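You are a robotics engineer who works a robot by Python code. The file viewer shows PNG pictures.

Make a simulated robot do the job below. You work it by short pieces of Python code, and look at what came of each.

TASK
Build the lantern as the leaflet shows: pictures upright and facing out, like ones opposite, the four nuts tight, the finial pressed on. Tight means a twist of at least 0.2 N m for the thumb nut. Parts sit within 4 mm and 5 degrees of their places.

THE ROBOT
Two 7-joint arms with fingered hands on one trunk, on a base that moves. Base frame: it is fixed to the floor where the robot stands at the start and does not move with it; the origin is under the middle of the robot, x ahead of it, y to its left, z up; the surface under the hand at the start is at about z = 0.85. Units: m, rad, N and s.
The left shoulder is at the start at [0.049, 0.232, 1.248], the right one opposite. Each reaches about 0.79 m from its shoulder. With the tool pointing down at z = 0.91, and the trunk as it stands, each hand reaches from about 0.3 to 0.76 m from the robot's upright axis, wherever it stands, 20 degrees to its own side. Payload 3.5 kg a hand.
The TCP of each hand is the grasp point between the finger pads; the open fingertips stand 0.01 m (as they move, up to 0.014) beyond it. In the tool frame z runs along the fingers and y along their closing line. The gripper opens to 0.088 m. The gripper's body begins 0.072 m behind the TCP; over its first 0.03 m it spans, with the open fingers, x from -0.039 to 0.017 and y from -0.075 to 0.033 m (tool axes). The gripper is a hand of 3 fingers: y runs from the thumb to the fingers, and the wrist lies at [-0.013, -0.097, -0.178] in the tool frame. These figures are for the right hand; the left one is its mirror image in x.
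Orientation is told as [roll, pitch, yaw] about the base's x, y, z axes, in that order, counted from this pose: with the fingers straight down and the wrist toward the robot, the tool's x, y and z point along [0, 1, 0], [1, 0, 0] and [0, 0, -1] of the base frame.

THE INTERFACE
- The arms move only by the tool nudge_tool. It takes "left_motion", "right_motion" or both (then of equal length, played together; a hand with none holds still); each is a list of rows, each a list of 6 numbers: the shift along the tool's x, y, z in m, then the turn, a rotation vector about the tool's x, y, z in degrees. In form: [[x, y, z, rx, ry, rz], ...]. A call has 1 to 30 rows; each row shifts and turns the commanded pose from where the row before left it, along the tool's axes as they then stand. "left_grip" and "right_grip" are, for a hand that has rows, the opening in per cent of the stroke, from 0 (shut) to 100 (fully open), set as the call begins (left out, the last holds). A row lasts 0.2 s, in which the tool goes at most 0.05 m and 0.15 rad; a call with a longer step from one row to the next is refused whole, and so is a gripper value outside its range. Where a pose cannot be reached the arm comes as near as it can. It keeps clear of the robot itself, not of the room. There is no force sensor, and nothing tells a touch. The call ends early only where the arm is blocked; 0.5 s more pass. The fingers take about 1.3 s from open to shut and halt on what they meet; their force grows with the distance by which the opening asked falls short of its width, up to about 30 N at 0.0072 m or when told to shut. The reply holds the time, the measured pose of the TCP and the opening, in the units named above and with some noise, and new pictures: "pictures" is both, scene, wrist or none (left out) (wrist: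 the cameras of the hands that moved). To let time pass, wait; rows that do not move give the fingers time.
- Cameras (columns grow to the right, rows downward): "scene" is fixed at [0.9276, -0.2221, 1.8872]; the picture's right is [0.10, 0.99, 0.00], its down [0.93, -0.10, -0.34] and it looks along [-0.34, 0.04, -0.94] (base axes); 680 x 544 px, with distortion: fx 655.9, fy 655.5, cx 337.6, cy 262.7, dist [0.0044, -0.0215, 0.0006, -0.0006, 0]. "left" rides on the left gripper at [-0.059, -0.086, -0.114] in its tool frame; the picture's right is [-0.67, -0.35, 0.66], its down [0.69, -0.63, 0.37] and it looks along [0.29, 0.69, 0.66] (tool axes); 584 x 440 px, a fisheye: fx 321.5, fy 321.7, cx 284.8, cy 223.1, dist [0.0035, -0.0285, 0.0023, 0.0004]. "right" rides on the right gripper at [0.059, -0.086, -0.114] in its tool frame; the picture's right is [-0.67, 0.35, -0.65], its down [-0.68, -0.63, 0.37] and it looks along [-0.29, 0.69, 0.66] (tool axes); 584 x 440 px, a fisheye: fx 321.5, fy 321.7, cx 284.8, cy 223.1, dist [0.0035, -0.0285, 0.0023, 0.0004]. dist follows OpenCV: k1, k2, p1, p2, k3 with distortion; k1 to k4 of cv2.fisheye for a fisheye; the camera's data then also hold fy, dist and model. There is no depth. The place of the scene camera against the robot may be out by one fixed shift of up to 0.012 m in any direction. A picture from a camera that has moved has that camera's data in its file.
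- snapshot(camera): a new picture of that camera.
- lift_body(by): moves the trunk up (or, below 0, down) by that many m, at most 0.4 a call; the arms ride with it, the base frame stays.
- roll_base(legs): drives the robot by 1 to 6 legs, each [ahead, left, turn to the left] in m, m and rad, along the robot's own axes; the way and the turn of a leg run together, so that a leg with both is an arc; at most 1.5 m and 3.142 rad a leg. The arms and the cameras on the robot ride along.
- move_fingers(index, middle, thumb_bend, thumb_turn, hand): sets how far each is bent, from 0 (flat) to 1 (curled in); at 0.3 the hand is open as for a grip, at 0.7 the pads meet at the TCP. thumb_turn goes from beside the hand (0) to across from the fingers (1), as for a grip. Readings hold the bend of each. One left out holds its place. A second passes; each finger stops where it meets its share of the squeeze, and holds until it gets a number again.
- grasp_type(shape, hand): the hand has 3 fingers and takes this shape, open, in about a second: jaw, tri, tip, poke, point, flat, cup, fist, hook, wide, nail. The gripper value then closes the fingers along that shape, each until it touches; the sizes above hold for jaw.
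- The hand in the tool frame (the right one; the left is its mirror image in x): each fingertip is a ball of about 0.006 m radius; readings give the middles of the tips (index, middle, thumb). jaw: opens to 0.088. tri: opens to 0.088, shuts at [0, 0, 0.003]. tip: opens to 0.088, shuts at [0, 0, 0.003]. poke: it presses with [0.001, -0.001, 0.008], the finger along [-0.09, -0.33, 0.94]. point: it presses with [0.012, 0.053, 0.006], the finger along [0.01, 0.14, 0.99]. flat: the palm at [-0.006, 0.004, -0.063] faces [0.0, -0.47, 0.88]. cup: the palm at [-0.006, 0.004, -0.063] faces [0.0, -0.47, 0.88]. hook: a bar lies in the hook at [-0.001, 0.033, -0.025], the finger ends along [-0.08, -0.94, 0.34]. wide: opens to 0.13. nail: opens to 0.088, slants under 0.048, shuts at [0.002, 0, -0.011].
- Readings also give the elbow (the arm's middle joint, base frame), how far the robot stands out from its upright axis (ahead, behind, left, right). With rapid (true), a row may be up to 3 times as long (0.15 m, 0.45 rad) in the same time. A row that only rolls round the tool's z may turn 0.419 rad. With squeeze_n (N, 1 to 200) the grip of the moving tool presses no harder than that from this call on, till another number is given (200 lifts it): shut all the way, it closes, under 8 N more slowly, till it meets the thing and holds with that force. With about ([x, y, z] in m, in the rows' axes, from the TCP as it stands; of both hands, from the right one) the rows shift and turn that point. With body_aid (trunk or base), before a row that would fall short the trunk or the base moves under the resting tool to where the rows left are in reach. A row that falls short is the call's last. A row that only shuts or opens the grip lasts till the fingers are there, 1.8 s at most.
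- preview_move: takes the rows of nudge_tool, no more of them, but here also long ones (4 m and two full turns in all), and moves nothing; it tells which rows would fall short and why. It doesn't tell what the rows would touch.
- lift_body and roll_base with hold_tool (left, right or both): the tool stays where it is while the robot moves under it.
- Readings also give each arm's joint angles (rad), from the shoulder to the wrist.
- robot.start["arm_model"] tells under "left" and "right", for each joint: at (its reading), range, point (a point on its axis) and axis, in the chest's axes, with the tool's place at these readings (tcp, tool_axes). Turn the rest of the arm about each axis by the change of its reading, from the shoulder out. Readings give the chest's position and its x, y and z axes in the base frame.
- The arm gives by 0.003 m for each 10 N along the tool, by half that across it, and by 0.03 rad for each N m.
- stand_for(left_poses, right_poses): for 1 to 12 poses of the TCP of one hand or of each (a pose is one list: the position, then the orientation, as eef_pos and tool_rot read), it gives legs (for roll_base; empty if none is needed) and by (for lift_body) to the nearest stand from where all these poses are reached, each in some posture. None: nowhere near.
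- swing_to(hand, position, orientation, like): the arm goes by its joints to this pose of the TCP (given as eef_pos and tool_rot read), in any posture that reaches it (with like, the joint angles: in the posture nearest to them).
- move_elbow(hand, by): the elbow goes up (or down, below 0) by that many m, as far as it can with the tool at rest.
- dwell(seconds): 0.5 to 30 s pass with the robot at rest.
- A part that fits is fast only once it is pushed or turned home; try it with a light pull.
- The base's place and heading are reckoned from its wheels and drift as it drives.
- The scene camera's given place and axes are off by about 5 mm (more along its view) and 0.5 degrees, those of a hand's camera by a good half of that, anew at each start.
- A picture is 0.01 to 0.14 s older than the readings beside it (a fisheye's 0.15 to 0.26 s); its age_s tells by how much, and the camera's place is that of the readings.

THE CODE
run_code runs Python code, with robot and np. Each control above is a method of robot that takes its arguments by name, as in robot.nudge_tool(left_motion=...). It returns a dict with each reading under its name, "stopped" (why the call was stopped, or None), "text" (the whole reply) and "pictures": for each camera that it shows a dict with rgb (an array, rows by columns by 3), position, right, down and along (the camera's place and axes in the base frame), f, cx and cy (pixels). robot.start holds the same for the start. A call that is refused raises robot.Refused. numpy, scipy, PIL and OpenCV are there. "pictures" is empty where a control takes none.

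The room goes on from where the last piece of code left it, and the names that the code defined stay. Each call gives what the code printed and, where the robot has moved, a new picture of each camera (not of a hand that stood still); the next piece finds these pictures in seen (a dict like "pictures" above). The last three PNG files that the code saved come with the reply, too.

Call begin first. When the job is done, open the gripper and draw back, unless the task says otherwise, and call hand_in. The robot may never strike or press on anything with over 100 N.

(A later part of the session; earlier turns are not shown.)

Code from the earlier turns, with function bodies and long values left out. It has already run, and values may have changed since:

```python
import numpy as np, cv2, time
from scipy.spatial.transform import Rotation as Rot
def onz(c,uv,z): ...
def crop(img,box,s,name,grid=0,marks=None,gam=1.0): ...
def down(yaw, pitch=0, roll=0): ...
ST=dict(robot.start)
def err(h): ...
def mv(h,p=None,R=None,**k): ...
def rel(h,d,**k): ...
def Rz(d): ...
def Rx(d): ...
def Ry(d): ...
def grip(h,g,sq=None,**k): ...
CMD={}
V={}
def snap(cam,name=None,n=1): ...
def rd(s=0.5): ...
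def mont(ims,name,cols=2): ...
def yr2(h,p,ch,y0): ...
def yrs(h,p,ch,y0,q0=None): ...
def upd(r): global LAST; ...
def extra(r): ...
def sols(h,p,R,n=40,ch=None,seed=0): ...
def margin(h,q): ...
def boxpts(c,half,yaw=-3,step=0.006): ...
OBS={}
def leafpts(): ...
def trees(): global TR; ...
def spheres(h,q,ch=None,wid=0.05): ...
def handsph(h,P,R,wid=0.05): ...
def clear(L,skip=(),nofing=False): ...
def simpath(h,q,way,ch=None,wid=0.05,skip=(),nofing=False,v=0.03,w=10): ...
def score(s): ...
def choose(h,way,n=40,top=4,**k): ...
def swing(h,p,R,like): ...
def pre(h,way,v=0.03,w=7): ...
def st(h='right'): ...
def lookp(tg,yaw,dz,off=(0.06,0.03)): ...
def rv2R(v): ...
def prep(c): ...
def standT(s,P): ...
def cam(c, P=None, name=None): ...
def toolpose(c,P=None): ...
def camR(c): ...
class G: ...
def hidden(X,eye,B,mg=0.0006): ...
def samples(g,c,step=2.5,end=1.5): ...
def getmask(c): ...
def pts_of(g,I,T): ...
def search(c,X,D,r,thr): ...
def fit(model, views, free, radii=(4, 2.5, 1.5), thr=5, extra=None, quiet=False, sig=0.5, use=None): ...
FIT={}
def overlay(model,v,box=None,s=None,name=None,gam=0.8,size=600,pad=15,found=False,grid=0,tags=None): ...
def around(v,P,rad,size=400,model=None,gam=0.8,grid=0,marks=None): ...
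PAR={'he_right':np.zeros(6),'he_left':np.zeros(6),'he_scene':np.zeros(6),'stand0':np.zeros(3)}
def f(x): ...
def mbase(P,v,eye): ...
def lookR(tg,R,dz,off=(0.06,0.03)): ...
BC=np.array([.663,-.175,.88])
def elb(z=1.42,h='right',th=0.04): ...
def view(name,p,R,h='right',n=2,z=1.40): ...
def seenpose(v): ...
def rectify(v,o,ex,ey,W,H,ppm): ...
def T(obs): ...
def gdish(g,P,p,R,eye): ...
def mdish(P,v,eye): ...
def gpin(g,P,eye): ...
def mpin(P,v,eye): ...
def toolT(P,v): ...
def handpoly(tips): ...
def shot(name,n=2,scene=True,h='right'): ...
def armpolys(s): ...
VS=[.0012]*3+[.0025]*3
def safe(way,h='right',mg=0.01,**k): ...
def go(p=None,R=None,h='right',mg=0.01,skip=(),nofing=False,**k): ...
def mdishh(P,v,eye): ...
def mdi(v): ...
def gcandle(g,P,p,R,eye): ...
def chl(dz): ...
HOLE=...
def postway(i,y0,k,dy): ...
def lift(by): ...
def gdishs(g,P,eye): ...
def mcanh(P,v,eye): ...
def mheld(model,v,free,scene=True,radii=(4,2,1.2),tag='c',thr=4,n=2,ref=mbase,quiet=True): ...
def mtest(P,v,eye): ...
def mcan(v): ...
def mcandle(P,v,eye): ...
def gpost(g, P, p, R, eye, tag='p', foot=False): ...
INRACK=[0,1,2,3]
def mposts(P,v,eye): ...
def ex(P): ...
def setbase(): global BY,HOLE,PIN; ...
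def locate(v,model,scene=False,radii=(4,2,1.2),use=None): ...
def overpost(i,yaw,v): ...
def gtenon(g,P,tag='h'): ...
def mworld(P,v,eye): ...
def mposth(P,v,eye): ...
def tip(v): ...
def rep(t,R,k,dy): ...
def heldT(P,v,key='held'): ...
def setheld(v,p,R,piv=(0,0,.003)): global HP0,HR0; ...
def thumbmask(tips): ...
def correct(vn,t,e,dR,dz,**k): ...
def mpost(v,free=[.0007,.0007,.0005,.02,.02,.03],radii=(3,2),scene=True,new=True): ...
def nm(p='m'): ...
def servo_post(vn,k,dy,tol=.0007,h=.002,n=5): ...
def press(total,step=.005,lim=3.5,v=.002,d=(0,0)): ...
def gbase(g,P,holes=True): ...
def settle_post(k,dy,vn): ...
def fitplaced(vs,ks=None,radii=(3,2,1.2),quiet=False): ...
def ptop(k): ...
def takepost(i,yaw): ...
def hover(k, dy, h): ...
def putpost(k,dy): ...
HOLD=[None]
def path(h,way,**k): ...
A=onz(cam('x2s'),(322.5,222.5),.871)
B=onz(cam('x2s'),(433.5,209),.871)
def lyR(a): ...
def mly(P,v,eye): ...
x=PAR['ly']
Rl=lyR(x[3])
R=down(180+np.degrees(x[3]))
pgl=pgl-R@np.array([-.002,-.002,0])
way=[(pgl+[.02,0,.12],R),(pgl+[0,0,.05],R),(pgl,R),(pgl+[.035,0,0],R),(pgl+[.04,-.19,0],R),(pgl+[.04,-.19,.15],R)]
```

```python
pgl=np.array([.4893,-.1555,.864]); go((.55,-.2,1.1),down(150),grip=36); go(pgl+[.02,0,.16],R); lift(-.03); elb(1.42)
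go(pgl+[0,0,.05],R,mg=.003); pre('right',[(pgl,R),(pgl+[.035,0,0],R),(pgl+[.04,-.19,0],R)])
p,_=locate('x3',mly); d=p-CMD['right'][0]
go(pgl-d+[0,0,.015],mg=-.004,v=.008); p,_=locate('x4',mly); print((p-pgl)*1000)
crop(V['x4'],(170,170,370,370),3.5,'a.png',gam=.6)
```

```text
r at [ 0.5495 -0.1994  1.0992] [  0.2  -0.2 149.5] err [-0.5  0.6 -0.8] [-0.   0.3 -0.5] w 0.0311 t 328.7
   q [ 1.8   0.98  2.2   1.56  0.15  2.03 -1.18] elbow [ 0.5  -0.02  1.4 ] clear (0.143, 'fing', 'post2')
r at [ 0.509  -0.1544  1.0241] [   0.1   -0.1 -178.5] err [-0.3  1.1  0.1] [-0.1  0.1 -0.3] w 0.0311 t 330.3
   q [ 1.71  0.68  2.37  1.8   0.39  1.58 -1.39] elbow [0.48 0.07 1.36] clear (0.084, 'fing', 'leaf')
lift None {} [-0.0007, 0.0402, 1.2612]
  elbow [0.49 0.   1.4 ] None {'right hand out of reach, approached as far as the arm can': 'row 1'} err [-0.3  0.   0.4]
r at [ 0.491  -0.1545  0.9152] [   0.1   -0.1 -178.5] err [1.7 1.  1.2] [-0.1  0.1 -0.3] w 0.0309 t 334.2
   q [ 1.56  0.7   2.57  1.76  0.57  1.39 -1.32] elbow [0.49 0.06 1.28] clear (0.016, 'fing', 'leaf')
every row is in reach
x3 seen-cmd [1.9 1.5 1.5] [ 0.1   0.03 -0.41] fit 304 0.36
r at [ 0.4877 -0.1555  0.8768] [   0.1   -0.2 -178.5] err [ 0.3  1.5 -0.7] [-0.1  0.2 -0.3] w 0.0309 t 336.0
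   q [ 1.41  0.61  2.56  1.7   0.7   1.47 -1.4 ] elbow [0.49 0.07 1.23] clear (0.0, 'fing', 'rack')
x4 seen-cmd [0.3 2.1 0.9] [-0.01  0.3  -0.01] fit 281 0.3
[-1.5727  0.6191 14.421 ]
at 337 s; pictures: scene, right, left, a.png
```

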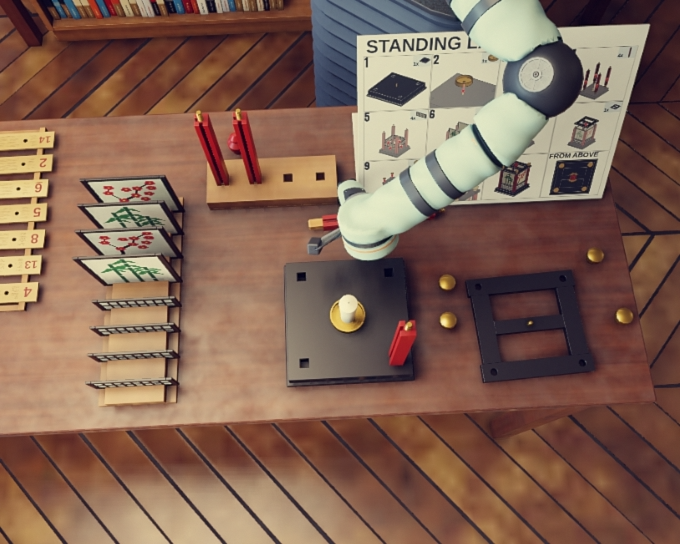

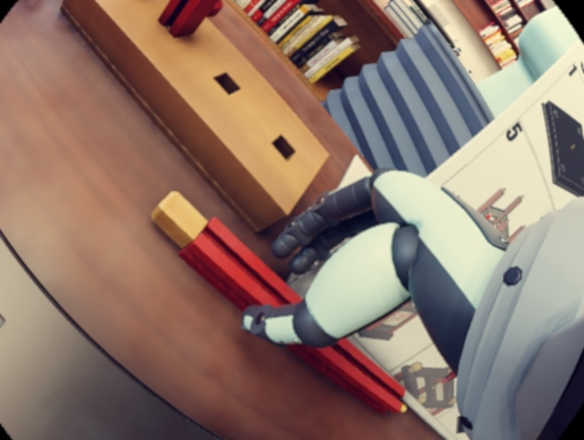

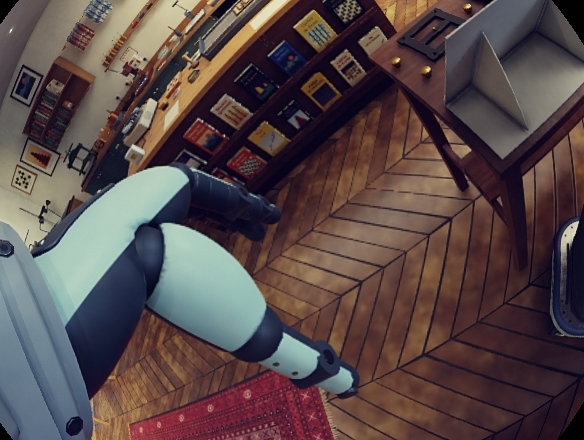

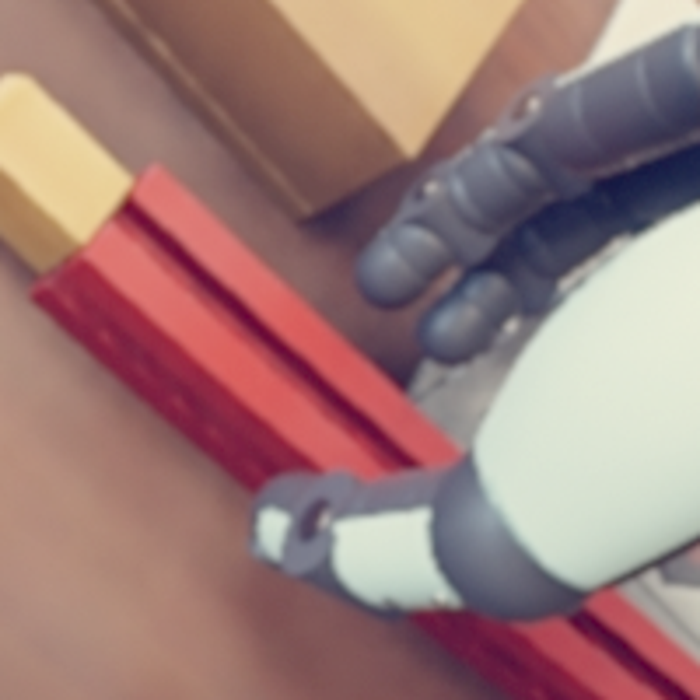

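```python
rel('right',(.0016,-.0006,-.0144),v=.004); grip('right',0,sq=4); rd(1); print(ST['right_grip_width'],ST['right_fingertips']); rd(2); print(ST['right_grip_width'],ST['right_fingertips'])
HOLD[0]=.004
rel('right',(.035,0,.001),v=.004); print(ST['right_fingertips']); shot('x5',2,scene=False)
crop(V['x5'],(120,160,420,420),2.5,'a.png',gam=.6)
```

```text
r at [ 0.489  -0.1585  0.8638] [  -0.1    0.1 -178.8] err [-0.  -0.9  0.7] [ 0.1 -0.1 -0.5] w 0.0309 t 337.8
r at [ 0.489  -0.1582  0.8639] [  -0.1    0.1 -178.6] err [-0.  -0.6  0.8] [ 0.1 -0.1 -0.4] w 0.013 t 339.3
0.0136 [[0.005, 0.012, 0.0044], [-0.01, 0.0129, 0.0041], [0.0, -0.0161, 0.0021]]
0.014 [[0.005, 0.012, 0.0044], [-0.0093, 0.0133, 0.003], [0.0, -0.0161, 0.0021]]
r at [ 0.5246 -0.1578  0.8636] [  -0.1   -0.1 -178.6] err [ 0.6 -0.2 -0.5] [ 0.1  0.1 -0.4] w 0.014 t 344.5
[[0.005, 0.012, 0.0044], [-0.0093, 0.0133, 0.003], [0.0, -0.0161, 0.0021]]
at 345 s; pictures: scene, right, a.png
```

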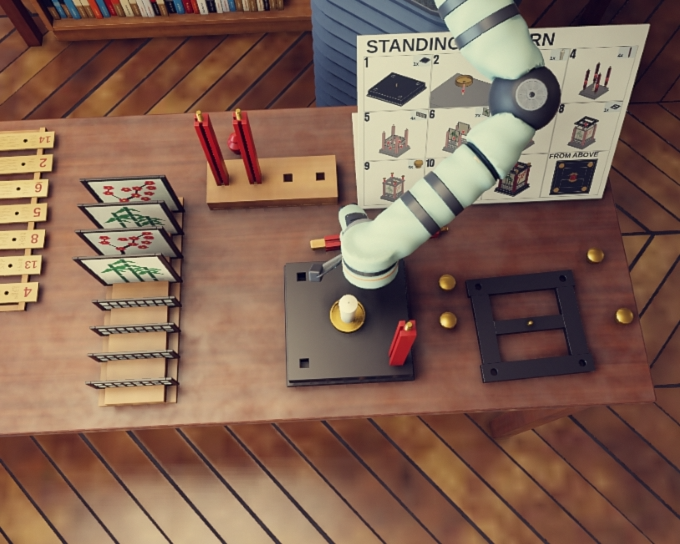

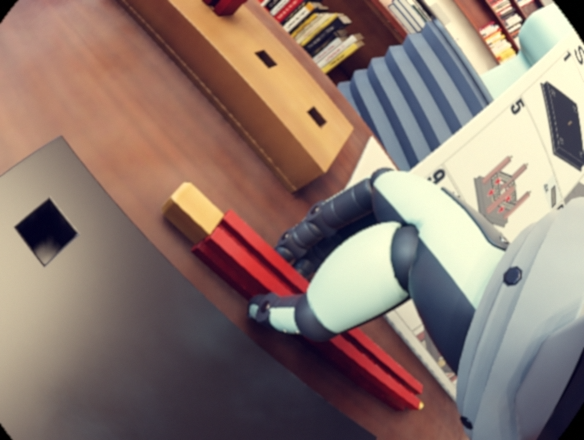

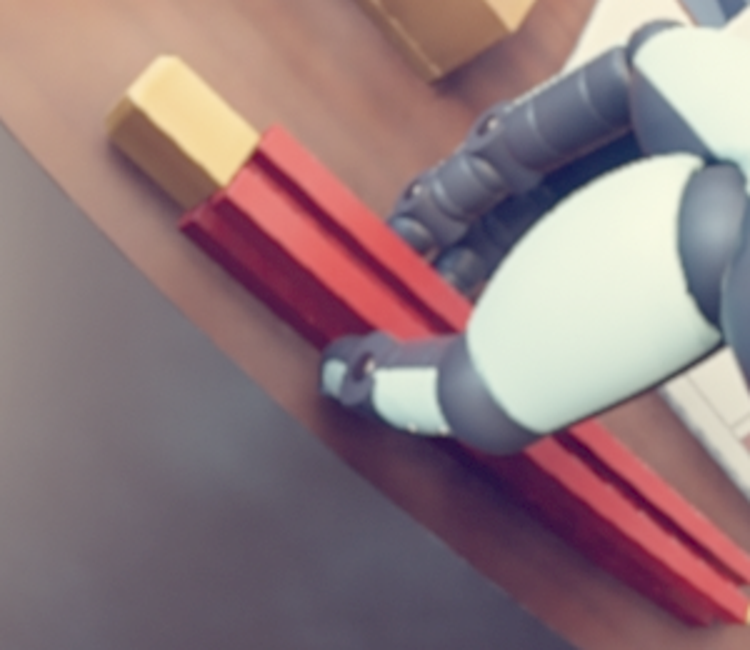

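```python
def lyplan(com,phi,a=0.03):
    Rg=rv2R([0,0,a])@Rx(-phi)@down(0); pg=np.r_[com,.8615]-Rg@np.array([-.002,-.002,.003])
    Ro=Rg.T@lyR(a); Rp=Rz(BY)@Ro.T; pp=HOLE['-+']+[0,0,.105]-Rp@np.array([-.002,-.002,.003])
    Rm=Rot.from_matrix([Rg,Rp]).mean().as_matrix()
    return [(pg+[0,0,.22],Rg),(pg+[0,0,.06],Rg),(pg,Rg),(pg+[0.03,0,.17],Rg),(np.array([.57,-.19,1.1]),Rm),(pp+[0,0,.11],Rp),(pp,Rp)]
for y in(-.24,-.30):
  for phi in(25,35):
    for dz in(.03,-.03):
        print(y,phi,dz); choose('right',lyplan((.53,y),phi),40,2,ch=chl(dz),wid=.035,nofing=True)
```

```text
-0.24 25 0.03
-0.56 [ 1.92  0.76  2.22  2.45 -0.21 -1.2  -2.25] [0.47 0.05 1.42] {'mm': 0.03, 'm6': 2.08, 'n6': 1.16, 'cl': (-0.012, 'upper', 'leaf'), 'ez': 1.12, 'qend': array([ 2.43,  2.1 ,  2.54,  1.67, -1.35, -1.16, -1.47])}
-0.56 [ 2.1   0.88  2.23  2.44 -0.17 -1.07 -2.53] [0.47 0.01 1.46] {'mm': 0.03, 'm6': 2.08, 'n6': 1.07, 'cl': (-0.012, 'upper', 'leaf'), 'ez': 1.12, 'qend': array([ 2.43,  2.1 ,  2.54,  1.67, -1.35, -1.16, -1.47])}
-0.24 25 -0.03
-0.5 [ 2.32  0.78  2.01  2.47 -0.44 -0.9  -2.48] [0.42 0.02 1.46] {'mm': 0.03, 'm6': 1.96, 'n6': 0.9, 'cl': (-0.014, 'upper', 'leaf'), 'ez': 1.11, 'qend': array([ 2.2 ,  1.75,  2.54,  1.85, -1.02, -1.5 , -1.31])}
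-0.5 [ 1.82  0.57  1.94  2.48 -0.45 -1.38 -1.84] [0.46 0.1  1.33] {'mm': 0.03, 'm6': 1.96, 'n6': 1.34, 'cl': (-0.014, 'upper', 'leaf'), 'ez': 1.11, 'qend': array([ 2.2 ,  1.75,  2.54,  1.85, -1.02, -1.5 , -1.31])}
-0.24 35 0.03
-0.78 [ 1.89  0.65  2.32  2.48  0.01 -1.09 -2.45] [0.46 0.08 1.41] {'mm': 0.03, 'm6': 1.84, 'n6': 0.95, 'cl': (-0.029, 'upper', 'leaf'), 'ez': 1.12, 'qend': array([ 2.37,  1.95,  2.54,  1.79, -1.2 , -1.09, -1.66])}
-1.18 [-0.61  0.63  0.83  2.48  1.08 -2.33  1.12] [ 0.25 -0.33  1.11] {'mm': 0.03, 'm6': 2.33, 'n6': 1.51, 'cl': (-0.012, 'cam', 'leaf'), 'ez': 1.0, 'qend': array([-0.15,  0.15,  1.22,  1.9 ,  1.65, -1.61,  0.68])}
-0.24 35 -0.03
-0.3 25 0.03
0.08 [2.1  1.08 2.11 2.33 2.23 1.12 0.  ] [ 0.48 -0.05  1.46] {'mm': 0.03, 'm6': 1.39, 'n6': 0.65, 'cl': (0.001, 'fore', 'post2'), 'ez': 1.31, 'qend': array([2.94, 2.04, 1.95, 1.65, 1.23, 1.27, 1.  ])}
-0.24 [-0.82  0.58  1.08  2.36  1.17 -1.88  0.85] [ 0.19 -0.36  1.14] {'mm': 0.16, 'm6': 1.88, 'n6': 1.16, 'cl': (-0.003, 'fore', 'post2'), 'ez': 1.0, 'qend': array([-0.21,  0.17,  1.18,  1.8 ,  1.81, -1.48,  0.6 ])}
-0.3 25 -0.03
0.24 [2.33 0.97 1.87 2.35 2.07 0.98 0.14] [ 0.44 -0.03  1.45] {'mm': 0.03, 'm6': 1.46, 'n6': 0.54, 'cl': (0.009, 'fore', 'post2'), 'ez': 1.32, 'qend': array([2.92, 1.83, 1.92, 1.82, 1.25, 1.34, 1.01])}
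-0.52 [ 1.46  0.7   1.88  2.37 -0.26 -1.81 -1.53] [0.5  0.04 1.24] {'mm': 0.03, 'm6': 2.07, 'n6': 1.47, 'cl': (-0.009, 'upper', 'leaf'), 'ez': 1.1, 'qend': array([ 2.2 ,  1.75,  2.54,  1.85, -1.02, -1.5 , -1.31])}
-0.3 35 0.03
-0.66 [ 1.79  0.84  2.23  2.39 -0.08 -1.24 -2.39] [0.49 0.03 1.39] {'mm': 0.03, 'm6': 1.95, 'n6': 1.09, 'cl': (-0.021, 'upper', 'leaf'), 'ez': 1.1, 'qend': array([ 2.37,  1.95,  2.54,  1.79, -1.2 , -1.09, -1.66])}
-0.66 [ 1.56  0.67  2.2   2.4  -0.07 -1.39 -2.05] [0.49 0.06 1.32] {'mm': 0.03, 'm6': 1.95, 'n6': 1.09, 'cl': (-0.021, 'upper', 'leaf'), 'ez': 1.1, 'qend': array([ 2.37,  1.95,  2.54,  1.79, -1.2 , -1.09, -1.66])}
-0.3 35 -0.03
-0.74 [ 2.1   0.84  1.99  2.42 -0.31 -1.06 -2.51] [0.46 0.02 1.41] {'mm': 0.03, 'm6': 1.86, 'n6': 1.06, 'cl': (-0.024, 'upper', 'leaf'), 'ez': 1.09, 'qend': array([ 2.04,  1.5 ,  2.54,  1.95, -0.8 , -1.6 , -1.32])}
-0.74 [ 1.64  0.65  1.96  2.43 -0.29 -1.43 -1.94] [0.49 0.07 1.29] {'mm': 0.03, 'm6': 1.86, 'n6': 1.25, 'cl': (-0.024, 'upper', 'leaf'), 'ez': 1.09, 'qend': array([ 2.04,  1.5 ,  2.54,  1.95, -0.8 , -1.6 , -1.32])}
at 345 s; pictures: none, as the robot has not moved
```

```python
print(safe([(CMD['right'][0]+[.008,-.175,0],CMD['right'][1])],nofing=True)); pre('right',[(CMD['right'][0]+[.008,-.175,0],CMD['right'][1])])
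rel('right',(.008,-.175,0),v=.008); st(); HOLD[0]=None; grip('right',45); rel('right',(0,0,.08),v=.015); go((.56,-.3,1.13),down(150)); 
def postway(i,y0,k,dy):
    p=np.r_[PAR['post%d'%i][:2],1.06]; h=np.r_[HOLE[k][:2],1.063]; U=np.array([0,0,.07]); m=np.array([.56,-.30,1.19])
    return [(p+U+[0,0,.03],down(y0)),(p,down(y0)),(p+U,down(y0)),(p+U+[.08,0,.05],down(y0+dy/6)),(m,down(y0+dy/2)),(h+U+[0,0,.03],down(y0+dy)),(h,down(y0+dy))]
for dz in(.03,-.03): print(dz); choose('right',postway(1,-92.5,'+-',180),70,4,ch=chl(dz),wid=.035,skip=('post2',))
print(ST['right_joint angles'])
```

```text
{'mm': 0.16, 'm6': 1.92, 'n6': 1.89, 'cl': (0.023, 'upper', 'leaf'), 'ez': 1.13, 'qend': array([ 0.83,  0.83,  2.41,  1.12,  0.73,  1.92, -1.7 ])}
every row is in reach
r at [ 0.5313 -0.3335  0.8641] [  -0.1    0.1 -178.6] err [-0.7 -0.9 -0. ] [ 0.1 -0.1 -0.4] w 0.014 t 350.3
   q [ 0.75  0.76  2.27  1.14  0.81  2.09 -1.82] elbow [ 0.48 -0.08  1.11] clear (0.008, 'upper', 'leaf')
r at [ 0.5301 -0.3338  0.8638] [  -0.1    0.1 -178.6] err [-1.9 -1.2 -0.3] [ 0.1 -0.1 -0.4] w 0.0379 t 351.7
r at [ 0.5313 -0.3329  0.9451] [  -0.1    0.1 -178.6] err [-0.7 -0.3  1. ] [ 0.1 -0.1 -0.4] w 0.0382 t 353.3
r at [ 0.5615 -0.3005  1.1311] [  0.2   0.2 149.7] err [ 1.5 -0.5  1.1] [-0.3 -0.  -0.3] w 0.0382 t 355.3
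   q [ 1.61  1.19  1.99  1.25 -0.14  2.54 -1.71] elbow [ 0.51 -0.09  1.34] clear (0.108, 'upper', 'leaf')
0.03
-0.03
[1.609, 1.192, 1.988, 1.246, -0.136, 2.539, -1.714]
at 355 s; pictures: scene, right
```

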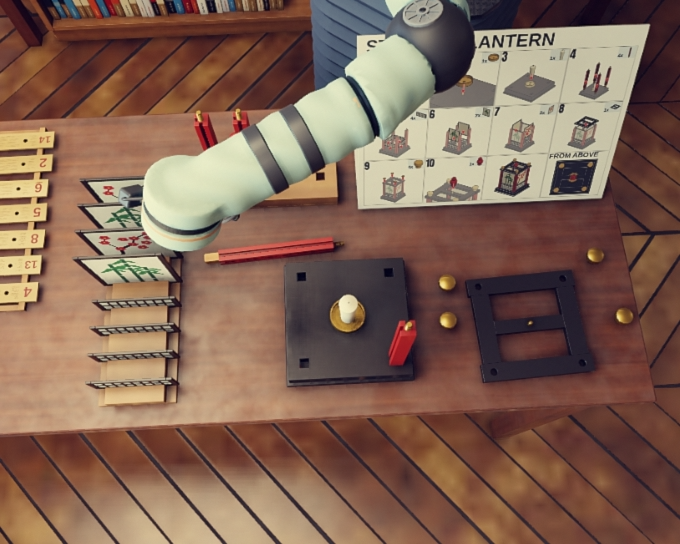

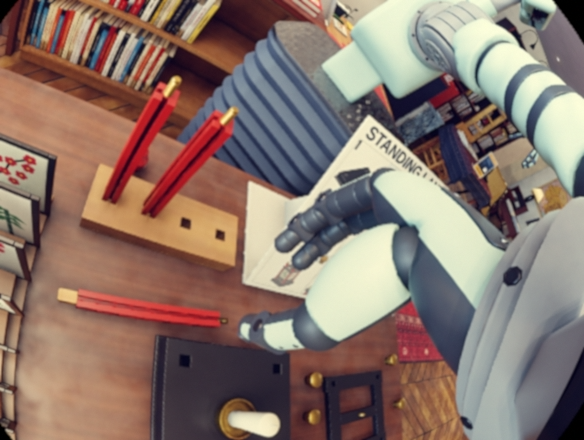

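```python
def way2(i,y0,k,dy):
    p=np.r_[PAR['post%d'%i][:2],1.06]; h=np.r_[HOLE[k][:2],1.063]; U=np.array([0,0,.07]); m=np.array([.56,-.30,1.19])
    return [(p+U+[0,0,.03],down(y0)),(p,down(y0)),(p+U,down(y0)),(p+U+[.08,0,.05],down(y0+dy/6)),(m,down(y0+dy/2)),(h+U+[0,0,.03],down(y0+dy)),(h,down(y0+dy))]
for i,y0,k,dy in[(1,267.5,'+-',-180),(0,267.5,'+-',-180),(0,-92.5,'+-',180),(1,-2.5,'--',90),(0,-2.5,'--',90),(1,177.5,'+-',-180)]:
    for dz in(.06,0): print(i,y0,k,dz); choose('right',way2(i,y0,k,dy),50,2,ch=chl(dz),wid=.035,skip=('post1','post2'))
```

```text
1 267.5 +- 0.06
1 267.5 +- 0
0 267.5 +- 0.06
0 267.5 +- 0
0 -92.5 +- 0.06
0 -92.5 +- 0
1 -2.5 -- 0.06
1.04 [2.41 1.33 1.41 2.4  1.32 1.61 0.11] [ 0.45 -0.14  1.52] {'mm': 0.12, 'm6': 1.63, 'n6': 1.34, 'cl': (0.102, 'cam', 'leaf'), 'ez': 1.46, 'qend': array([2.47, 1.67, 2.21, 1.4 , 0.34, 1.34, 0.14])}
1.04 [2.15 1.35 1.55 2.4  1.26 1.81 0.06] [ 0.47 -0.13  1.49] {'mm': 0.12, 'm6': 1.81, 'n6': 1.47, 'cl': (0.102, 'cam', 'leaf'), 'ez': 1.45, 'qend': array([ 2.14,  1.58,  2.37,  1.42,  0.48,  1.47, -0.01])}
1 -2.5 -- 0
0.96 [2.63 1.13 1.17 2.39 1.16 1.47 0.32] [ 0.4  -0.11  1.52] {'mm': 0.08, 'm6': 1.67, 'n6': 1.39, 'cl': (0.102, 'cam', 'leaf'), 'ez': 1.44, 'qend': array([2.82, 1.56, 1.91, 1.45, 0.26, 1.41, 0.2 ])}
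0.94 [2.06 1.25 1.4  2.38 1.   2.04 0.09] [ 0.48 -0.1   1.43] {'mm': 0.12, 'm6': 2.07, 'n6': 1.73, 'cl': (0.102, 'cam', 'leaf'), 'ez': 1.4, 'qend': array([ 2.17,  1.41,  2.15,  1.47,  0.51,  1.73, -0.15])}
0 -2.5 -- 0.06
1.02 [2.74 1.42 1.15 2.2  1.29 1.47 0.21] [ 0.42 -0.19  1.54] {'mm': 0.11, 'm6': 1.5, 'n6': 1.27, 'cl': (0.066, 'fing', 'pan4'), 'ez': 1.46, 'qend': array([2.81, 1.72, 1.99, 1.39, 0.24, 1.27, 0.25])}
0.86 [ 2.94  1.37  1.04  2.21 -1.1  -1.32 -2.15] [ 0.39 -0.2   1.56] {'mm': 0.03, 'm6': 1.56, 'n6': 1.31, 'cl': (0.066, 'fing', 'pan4'), 'ez': 1.46, 'qend': array([ 2.61,  1.7 ,  2.13,  1.39, -2.11, -1.31, -2.22])}
0 -2.5 -- 0
1.44 [2.27 1.38 1.26 2.18 1.04 1.92 0.19] [ 0.46 -0.15  1.45] {'mm': 0.32, 'm6': 1.92, 'n6': 1.61, 'cl': (0.066, 'fing', 'pan4'), 'ez': 1.41, 'qend': array([ 2.36,  1.47,  2.1 ,  1.46,  0.44,  1.61, -0.04])}
1.42 [ 2.46  1.35  1.17  2.18 -0.98 -1.76 -1.8 ] [ 0.44 -0.15  1.47] {'mm': 0.31, 'm6': 2.0, 'n6': 1.59, 'cl': (0.066, 'fing', 'pan4'), 'ez': 1.41, 'qend': array([ 2.12,  1.39,  2.16,  1.47, -1.52, -1.77, -2.23])}
1 177.5 +- 0.06
1.48 [ 2.52  1.2   1.84  1.97 -0.26  1.21 -1.12] [ 0.44 -0.11  1.55] {'mm': 0.39, 'm6': 2.07, 'n6': 0.97, 'cl': (0.111, 'thumb', 'candle'), 'ez': 1.3, 'qend': array([1.34, 0.83, 2.18, 1.53, 1.9 , 1.39, 1.35])}
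0.96 [ 2.89  1.25  1.73  1.96 -0.56  1.24 -0.83] [ 0.4  -0.16  1.57] {'mm': 0.08, 'm6': 1.87, 'n6': 0.79, 'cl': (0.111, 'thumb', 'candle'), 'ez': 1.43, 'qend': array([1.83, 1.22, 2.47, 1.5 , 1.73, 0.79, 1.17])}
1 177.5 +- 0
0.51 [ 2.61  1.08  1.71  1.95 -0.36  1.4  -1.23] [ 0.41 -0.09  1.52] {'mm': 0.36, 'm6': 2.42, 'n6': 1.1, 'cl': (0.031, 'upper', 'leaf'), 'ez': 1.15, 'qend': array([0.96, 0.69, 1.74, 1.58, 1.96, 1.96, 1.53])}
-1.28 [ 1.45  0.91  1.73  1.97  0.16  1.99 -2.4 ] [ 0.52 -0.01  1.29] {'mm': 0.03, 'm6': 2.83, 'n6': 1.92, 'cl': (0.009, 'upper', 'leaf'), 'ez': 1.11, 'qend': array([0.76, 0.67, 1.61, 1.58, 2.09, 2.09, 1.65])}
at 355 s; pictures: none, as the robot has not moved
```

```python
go((.56,-.27,1.17),down(120)); elb(1.47)
for sh in('tri','tip','jaw'):
    upd(robot.grasp_type(shape=sh,hand='right'))
    for g in(40,22):
        grip('right',g,quiet=True); rd(); print(sh,g,ST['right_grip_width'],ST['right_fingertips'])
```

```text
r at [ 0.5603 -0.2696  1.1694] [  0.1  -0.1 119.6] err [ 0.3  0.4 -0.6] [ 0.   0.2 -0.4] w 0.0382 t 356.8
   q [ 1.97  1.25  1.87  1.34 -0.12  2.57 -1.19] elbow [ 0.49 -0.1   1.41] clear (0.125, 'upper', 'leaf')
  elbow [ 0.44 -0.15  1.46] None {} err [-0.1  0.1 -0.1]
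tri 40 0.0346 [[0.0066, 0.0231, 0.0039], [-0.0071, 0.0239, 0.0029], [0.0, -0.0238, 0.0028]]
tri 22 0.0198 [[0.0067, 0.0153, 0.0026], [-0.0069, 0.0149, 0.0023], [0.0002, -0.0162, 0.0026]]
tip 40 0.0344 [[0.0005, 0.0225, 0.0026], [-0.007, -0.0029, -0.0391], [-0.0004, -0.0243, 0.0033]]
tip 22 0.0194 [[-0.0002, 0.0148, 0.0031], [-0.0073, -0.0041, -0.0404], [-0.0003, -0.0161, 0.004]]
jaw 40 0.0353 [[0.0054, 0.0241, 0.0026], [-0.01, 0.0242, 0.0034], [-0.0002, -0.0247, 0.0028]]
jaw 22 0.0184 [[0.0049, 0.0154, 0.003], [-0.0091, 0.0149, 0.0046], [0.0, -0.0163, 0.0032]]
at 373 s; pictures: scene, right
```

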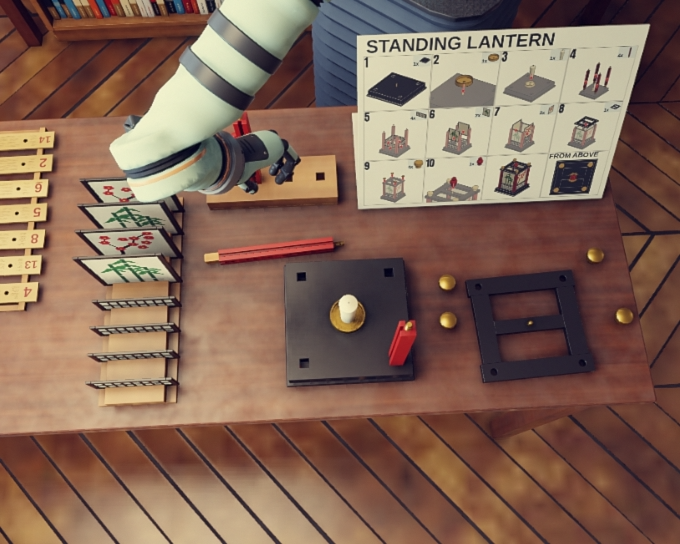

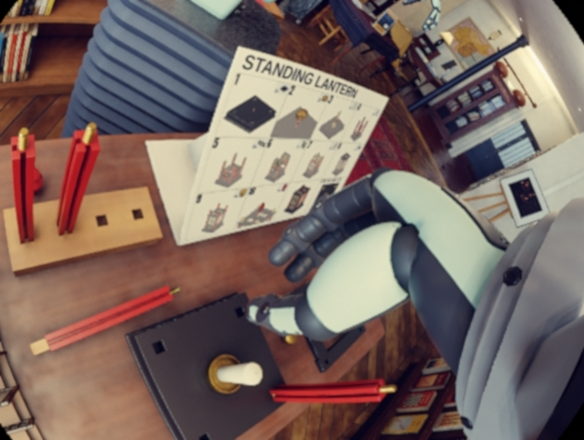

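```python
upd(robot.grasp_type(shape='tri',hand='right')); lift(.04)
EZ=[1.36]
def go(p=None,R=None,h='right',mg=0.01,skip=(),nofing=False,keep=True,quiet=False,**k):
    p0,Ra=CMD[h]; p=p0 if p is None else np.array(p,float); R=Ra if R is None else R
    safe([(p,R)],h,mg,skip=skip,nofing=nofing)
    rv=Rot.from_matrix(R@Ra.T).as_rotvec(); n=max(1,int(np.ceil(max(np.linalg.norm(p-p0)/.09,np.degrees(np.linalg.norm(rv))/36))))
    for i in range(n):
        mv(h,p0+(p-p0)*(i+1)/n,rv2R(rv*(i+1)/n)@Ra,quiet=True,**k); k.pop('grip',None)
        if keep and i<n-1 and ST[h+'_elbow'][2]<EZ[0]: upd(robot.move_elbow(hand=h,by=float(EZ[0]+.06-ST[h+'_elbow'][2])))
        cl=clear(spheres(h,np.array(ST[h+'_joint angles']),wid=ST[h+'_grip_width']),skip,True)
        assert cl[0]>min(mg,.008),cl
    if not quiet:
        e,a=err(h); print(h[0],'at',np.array(ST[h+'_eef_pos']),np.degrees(ST[h+'_tool_rot']).round(1),'err',e.round(1),'w',ST[h+'_grip_width'],'q',np.round(ST[h+'_joint angles'],1),'elz',round(ST[h+'_elbow'][2],2),cl)
def elb(z=1.42,h='right',th=0.04):
    d=z-ST[h+'_elbow'][2]
    if d>th: upd(robot.move_elbow(hand=h,by=float(min(d,0.3))))
def overpost(i,yaw,v):
    R=down(yaw); x=PAR['post%d'%i]; tg=np.r_[x[:2],1.055]-R@np.array([0,-.0015,0])
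    go(tg+[0,0,.10],R,grip=50); elb(1.5); sk=('post%d'%(i+1),)
    go(tg+[0,0,.045],R,skip=sk); p,_=locate(v+'a',mposts); d=p-CMD['right'][0]
    go(tg-d,R,skip=sk,v=.008,mg=.004); p,_=locate(v+'b',mposts); print('off',((p-tg)*1000).round(1)); return tg,p
def takepost(i,yaw,sq=6):
    tg,p=overpost(i,yaw,'p%d'%i)
    for j in range(3):
        if np.abs(p-tg)[:2].max()<.001: break
        rel('right',np.r_[(tg-p)[:2]*.8,0],v=.002,quiet=True); p,_=locate('p%db'%i,mposts); print('off',((p-tg)*1000).round(1))
    x=PAR['post%d'%i]; setheld('p%db'%i,x[:3],rv2R(x[3:]))
    grip('right',0,sq=sq); rd(1); print(ST['right_fingertips']); INRACK.remove(i); del OBS['post%d'%(i+1)]; trees(); HOLD[0]=.007
    rel('right',(0,0,.010),v=.003,quiet=True); rd(6); print(ST['right_grip_width'],ST['right_fingertips'])
    v=nm(); t,Rr=mpost(v,[.001,.001,.0005,.03,.03,.05],(3,2),scene=False); print('tip',t,PAR['held']*1000); return v
go((.5,-.3,1.17),down(177.5)); v=takepost(1,177.5)
around(v,tip(v)[0]+[0,0,.15],.1,600,mposth).save('a.png')
```

```text
lift None {} [-0.003, 0.0329, 1.299]
r at [ 0.4992 -0.3003  1.1702] [ -0.1  -0.2 177.5] err [-0.8 -0.3  0.2] w 0.0816 q [ 2.4  1.2  2.   1.6 -0.4  1.6 -1.1] elz 1.51 (0.16, 'palm', 'post2')
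r at [ 0.4046 -0.3071  1.1533] [  0.1  -0.2 177.3] err [-0.7 -0.4 -1.7] w 0.0439 q [ 2.5  1.2  1.8  2.  -0.3  1.3 -1.2] elz 1.53 (0.124, 'palm', 'post2')
r at [ 0.4049 -0.3079  1.0988] [  0.1  -0.3 177.3] err [-0.4 -1.2 -1.2] w 0.0439 q [ 2.4  1.3  2.   1.9 -0.2  1.1 -1. ] elz 1.51 (0.085, 'palm', 'post1')
p1a seen-cmd [-0.7 -0.7 -1.3] [-0.06  0.03 -0.21] fit 458 0.2
r at [ 0.4048 -0.3057  1.0563] [  0.1  -0.3 177.4] err [-1.1  0.3  0. ] w 0.0439 q [ 2.3  1.4  2.1  1.9 -0.2  1.  -0.9] elz 1.48 (0.053, 'palm', 'post1')
p1b seen-cmd [-1.5 -0.6  0.4] [-0.04  0.   -0.1 ] fit 474 0.21
off [-0.8  0.1  1.7]
r at [ 0.4045 -0.3073  1.0557] [  0.1  -0.3 177.4] err [-1.4 -1.3 -0.6] [-0.   0.3 -0.1] w 0.0143 t 387.2
[[0.0072, 0.0104, 0.0029], [-0.0074, 0.011, 0.0033], [-0.0001, -0.0129, 0.0023]]
0.0121 [[0.0072, 0.0104, 0.0029], [-0.0074, 0.011, 0.0033], [0.0007, -0.0138, 0.0014]]
tip [ 0.4067 -0.3063  0.8686] [ -0.1973  -3.2851   3.5889  -3.296    3.9894 -30.9794]
at 396 s; pictures: scene, right, left, a.png
```

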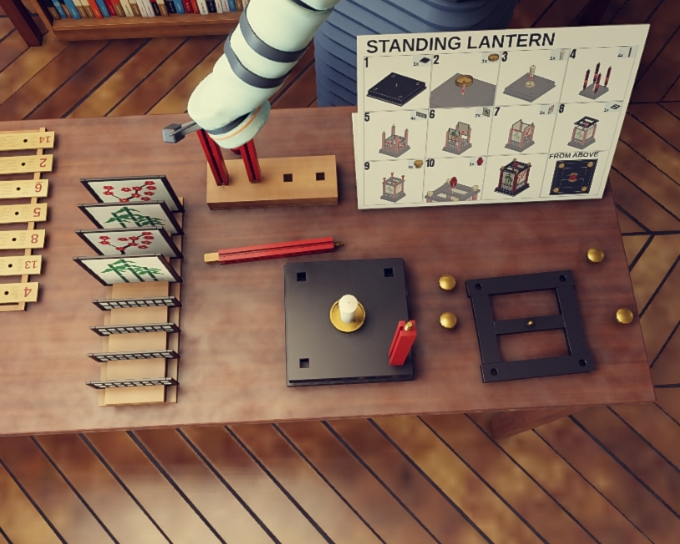

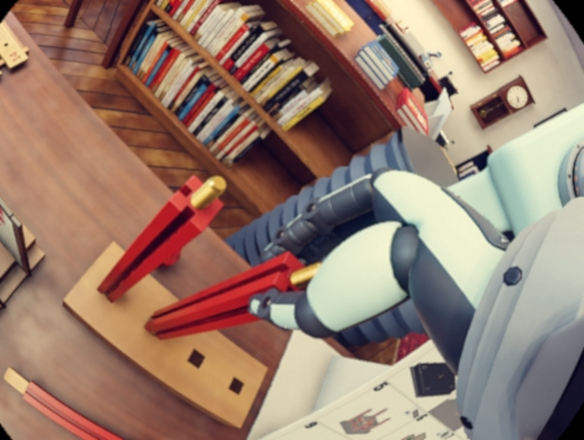

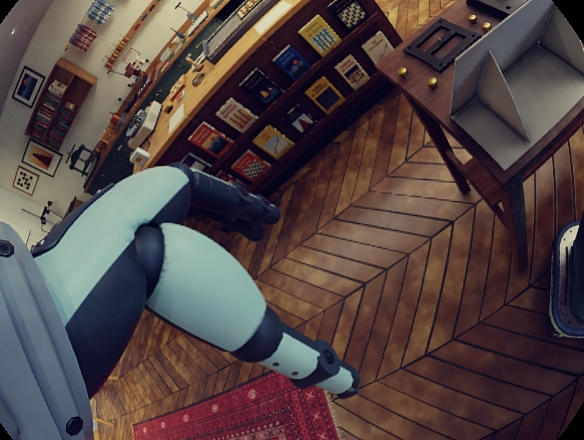

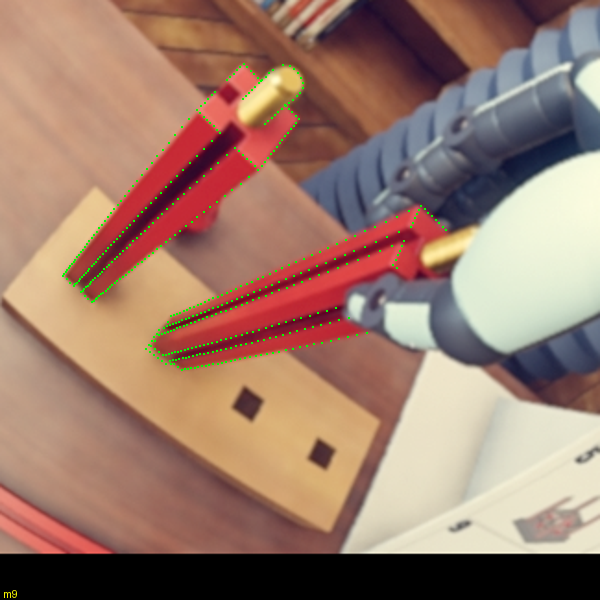

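```python
def heldok(v):
    n=sum(1 for t in FIT[v][0][6] if t[0]=='h'); r=np.median(np.abs(FIT[v][1][[t[0]=='h' for t in FIT[v][0][6]]])); assert n>100 and r<.4,(n,r)
rel('right',(0,0,.05),v=.005); print(ST['right_fingertips'])
go((.52,-.31,1.12),v=.012); print(ST['right_fingertips']); go((.6,-.31,1.12),down(90),v=.012,w=5); print(ST['right_fingertips']); elb(1.45)
go((.71,-.29,1.115),down(0),v=.012,w=5); elb(1.42); go(*hover('+-',-180,.025),v=.01); print(ST['right_fingertips'])
vn=nm(); t,Rr=mpost(vn,[.001,.001,.0005,.03,.03,.05],(5,3,2)); heldok(vn); e,dR=rep(t,Rr,'+-',-180)
mont([around(vn,t+[0,0,.12],.1,500,mposth),around(vn+'s',t+[0,0,.03],.04,500,mposth)],'a.png')
```

```text
r at [ 0.4045 -0.3053  1.1174] [  0.1  -0.2 177.4] err [-1.4  0.7  1.1] [-0.   0.2 -0.1] w 0.0121 t 398.1
[[0.0072, 0.0104, 0.0029], [-0.0074, 0.011, 0.0033], [0.0007, -0.0138, 0.0014]]
r at [ 0.5183 -0.3112  1.1185] [ -0.1  -0.1 177.4] err [-1.7 -1.2 -1.5] w 0.0121 q [ 2.3  1.3  2.2  1.5 -0.4  1.6 -1.1] elz 1.48 (0.14, 'palm', 'post1')
[[0.0072, 0.0104, 0.0029], [-0.0074, 0.011, 0.0033], [0.001, -0.0121, 0.0027]]
r at [ 0.5979 -0.3113  1.121 ] [-0.1  0.1 89.7] err [-2.1 -1.3  1. ] w 0.0108 q [ 2.1  1.6  2.2  1.2  0.3  2.  -0.2] elz 1.43 (9, '', '')
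[[0.0087, 0.0085, 0.0027], [-0.0074, 0.011, 0.0033], [0.0013, -0.0139, 0.0033]]
r at [ 0.7096 -0.2926  1.114 ] [ 0.1  0.1 -0.2] err [-0.4 -2.6 -1. ] w 0.0108 q [1.7 1.1 2.1 1.5 1.6 1.3 1.2] elz 1.39 (9, '', '')
r at [ 0.7324 -0.2507  1.1078] [-0.4  0.5 -3.4] err [-0.4 -2.2 -0.6] w 0.009 q [1.7 1.  2.1 1.5 1.7 1.2 1.4] elz 1.38 (0.154, 'palm', 'P++')
[[0.008, 0.0099, 0.0039], [-0.0082, 0.0112, 0.0031], [0.0012, -0.0122, 0.003]]
tip off [-6.1 -4.5 25.1] turn [-0.94  1.16 -0.37] held [  0.7  -3.8   4.   13.7  -9.4 -23.6]
at 413 s; pictures: scene, right, a.png
```

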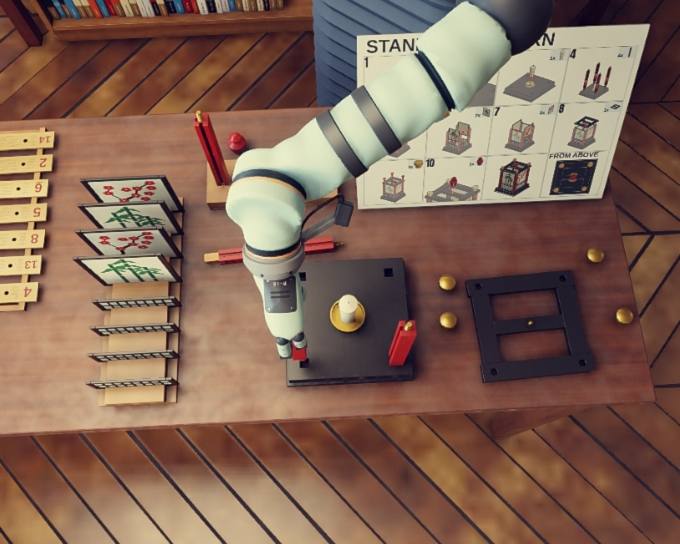

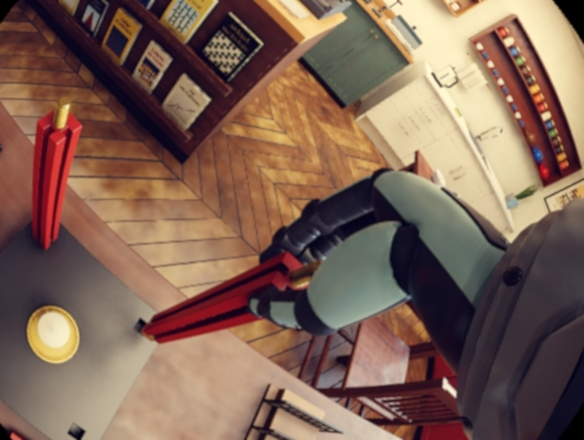

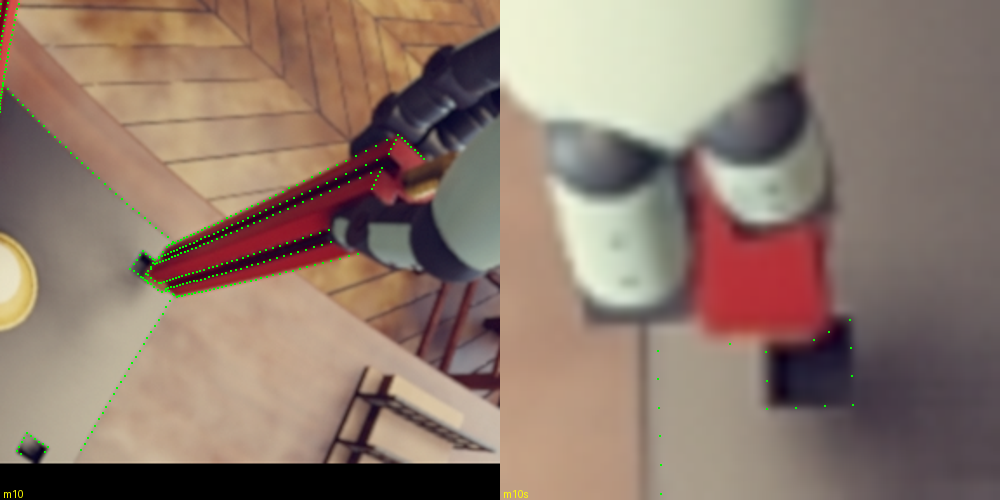

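```python
HOLD[0]=.005
correct(vn,t,e,dR,.005-e[2],v=.006,w=1,sq=4); vn=nm(); mpost(vn); heldok(vn); print(ST['right_fingertips']); vn,t,e=servo_post(vn,'+-',-180,tol=.0008,n=4); heldok(vn)
assert np.abs(e[:2]).max()<.0012
correct(vn,t,e*.5,np.eye(3),-.005-e[2],v=.002,w=1); v2=nm(); t,Rr=mpost(v2); e,dR=rep(t,Rr,'+-',-180); print(ST['right_fingertips'])
mont([around(v2,t+[0,0,.03],.05,500,mposth),around(v2+'s',t+[0,0,.03],.04,500,mposth)],'a.png')
```

```text
r at [ 0.7334 -0.2507  1.0866] [ 0.6 -0.5 -3.6] err [-1.4 -3.4 -1.9] [-0.2  0.5 -0.4] w 0.0103 t 414.7
[[0.0071, 0.0098, 0.0038], [-0.0075, 0.0109, 0.0025], [0.001, -0.0145, 0.0027]]
tip off [-1.6 -0.4  4.7] turn [0.19 0.21 1.05] held [  0.2  -3.9   4.3  13.9  -5.4 -48.9]
tip off [ 0.3 -0.2  1.3] turn [-0.02  0.19  0.94] held [  0.1  -3.9   4.3  14.4  -8.9 -46.4]
r at [ 0.734  -0.2479  1.0775] [ 0.5 -0.6 -3.6] err [-2.  -1.1 -2. ] [-0.3  0.4 -0.4] w 0.0096 t 417.3
tip off [ 0.6 -0.3 -5.2] turn [-0.37 -0.06  1.01] held [  0.1  -3.8   4.4  10.4 -14.4 -46.4]
[[0.0071, 0.0098, 0.0038], [-0.0075, 0.0109, 0.0025], [0.001, -0.0145, 0.0027]]
at 418 s; pictures: scene, right, a.png
```

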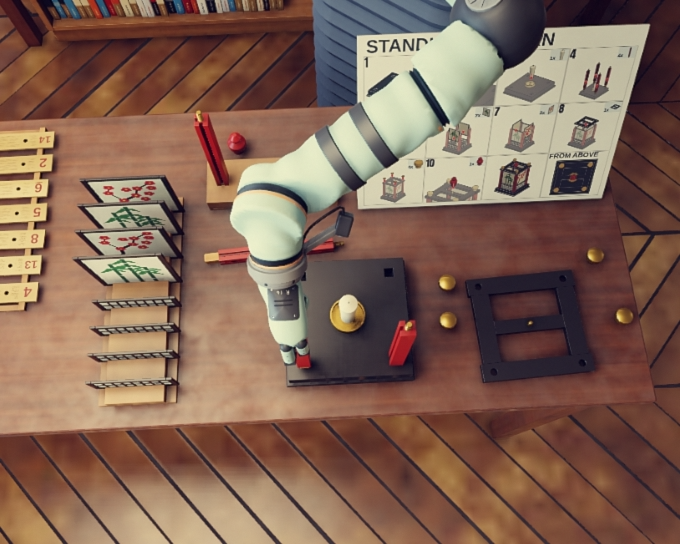

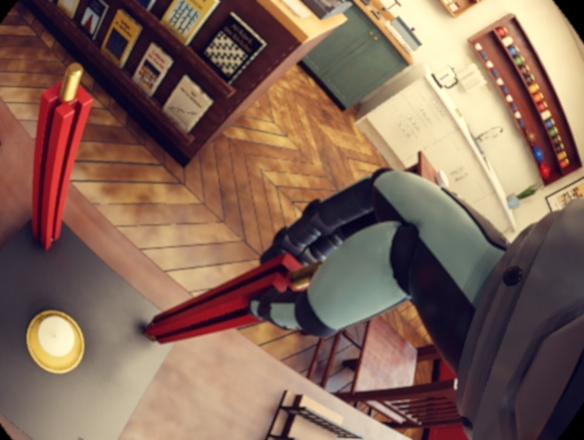

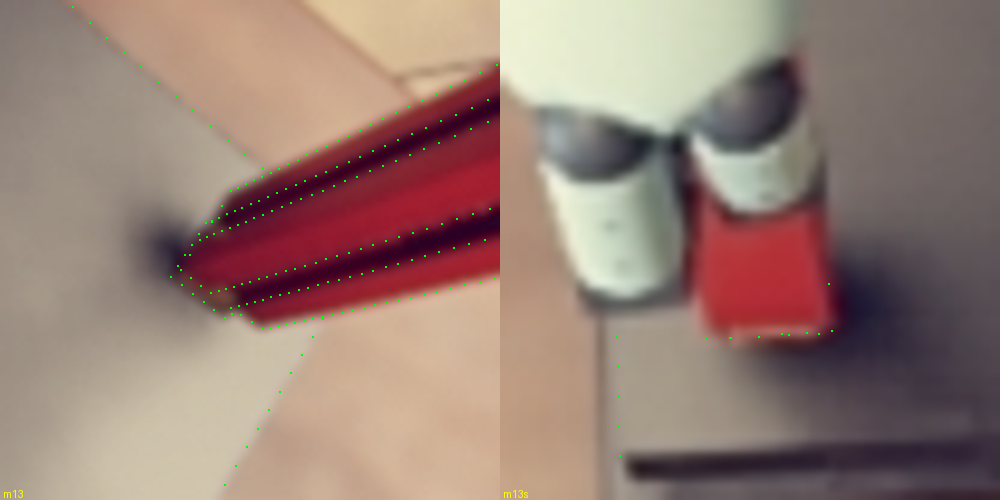

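```python
def finishpost(k,dy,e):
    press(.0235+e[2]+.001,step=.007); v2=nm(); t,Rr=mpost(v2); e,dR=rep(t,Rr,k,dy); assert e[2]<-.021
    HOLD[0]=None; settle_post(k,dy,v2)
finishpost('+-',-180,e)
go((.66,-.27,1.15),down(20),grip=100); shot('q2'); fitplaced(['q2','q2s'])
A=onz(cam('q2s'),(219,258),.871); B=onz(cam('q2s'),(334,243.5),.871); print(A,B)
mont([around(v,BC+[0.05,0,.11],.16,550,mworld) for v in('q2','q2s')],'a.png')
```

```text
pressed [-0.8 -0.9 -0.7] [-1.  -2.1 -0.8] [-1.5 -2.3 -0.3]
tip off [  0.1  -0.3 -22.9] turn [-0.11  0.09  1.61] held [ -0.1  -3.9   4.3  12.9 -10.6 -59.6]
r at [ 0.7344 -0.2477  1.0564] [ 0.5 -0.6 -3.6] err [-1.3 -0.6 -0.8] [-0.3  0.4 -0.4] w 0.0085 t 423.3
give [-1.3 -0.6 -0.8]
r at [ 0.7363 -0.2492  1.06  ] [ 0.7 -0.9 -3.5] err [ 0.6 -2.1 -0.2] [-0.1  0.  -0.4] w 0.0485 t 426.4
r at [ 0.7349 -0.2491  1.1188] [ 0.7 -0.9 -3.5] err [-0.8 -2.  -1.4] [-0.1  0.  -0.4] w 0.0479 t 428.1
r at [ 0.6591 -0.2729  1.1487] [-0.2  0.2 20. ] err [-0.9 -2.9 -1.3] w 0.0879 q [1.9 1.1 2.  1.7 1.3 1.5 0.7] elz 1.44 (0.128, 'palm', 'P+-')
++ foot [ 0.  -0.   1.4] top [-0.1 -0.9  1.4] yaw -1.2
+- foot [-0.1  0.4 -0.1] top [ 0.3 -2.2 -0.1] yaw -2.8
[ 0.5403 -0.3747  0.871 ] [ 0.5326 -0.1841  0.871 ]
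at 430 s; pictures: scene, right, a.png
```

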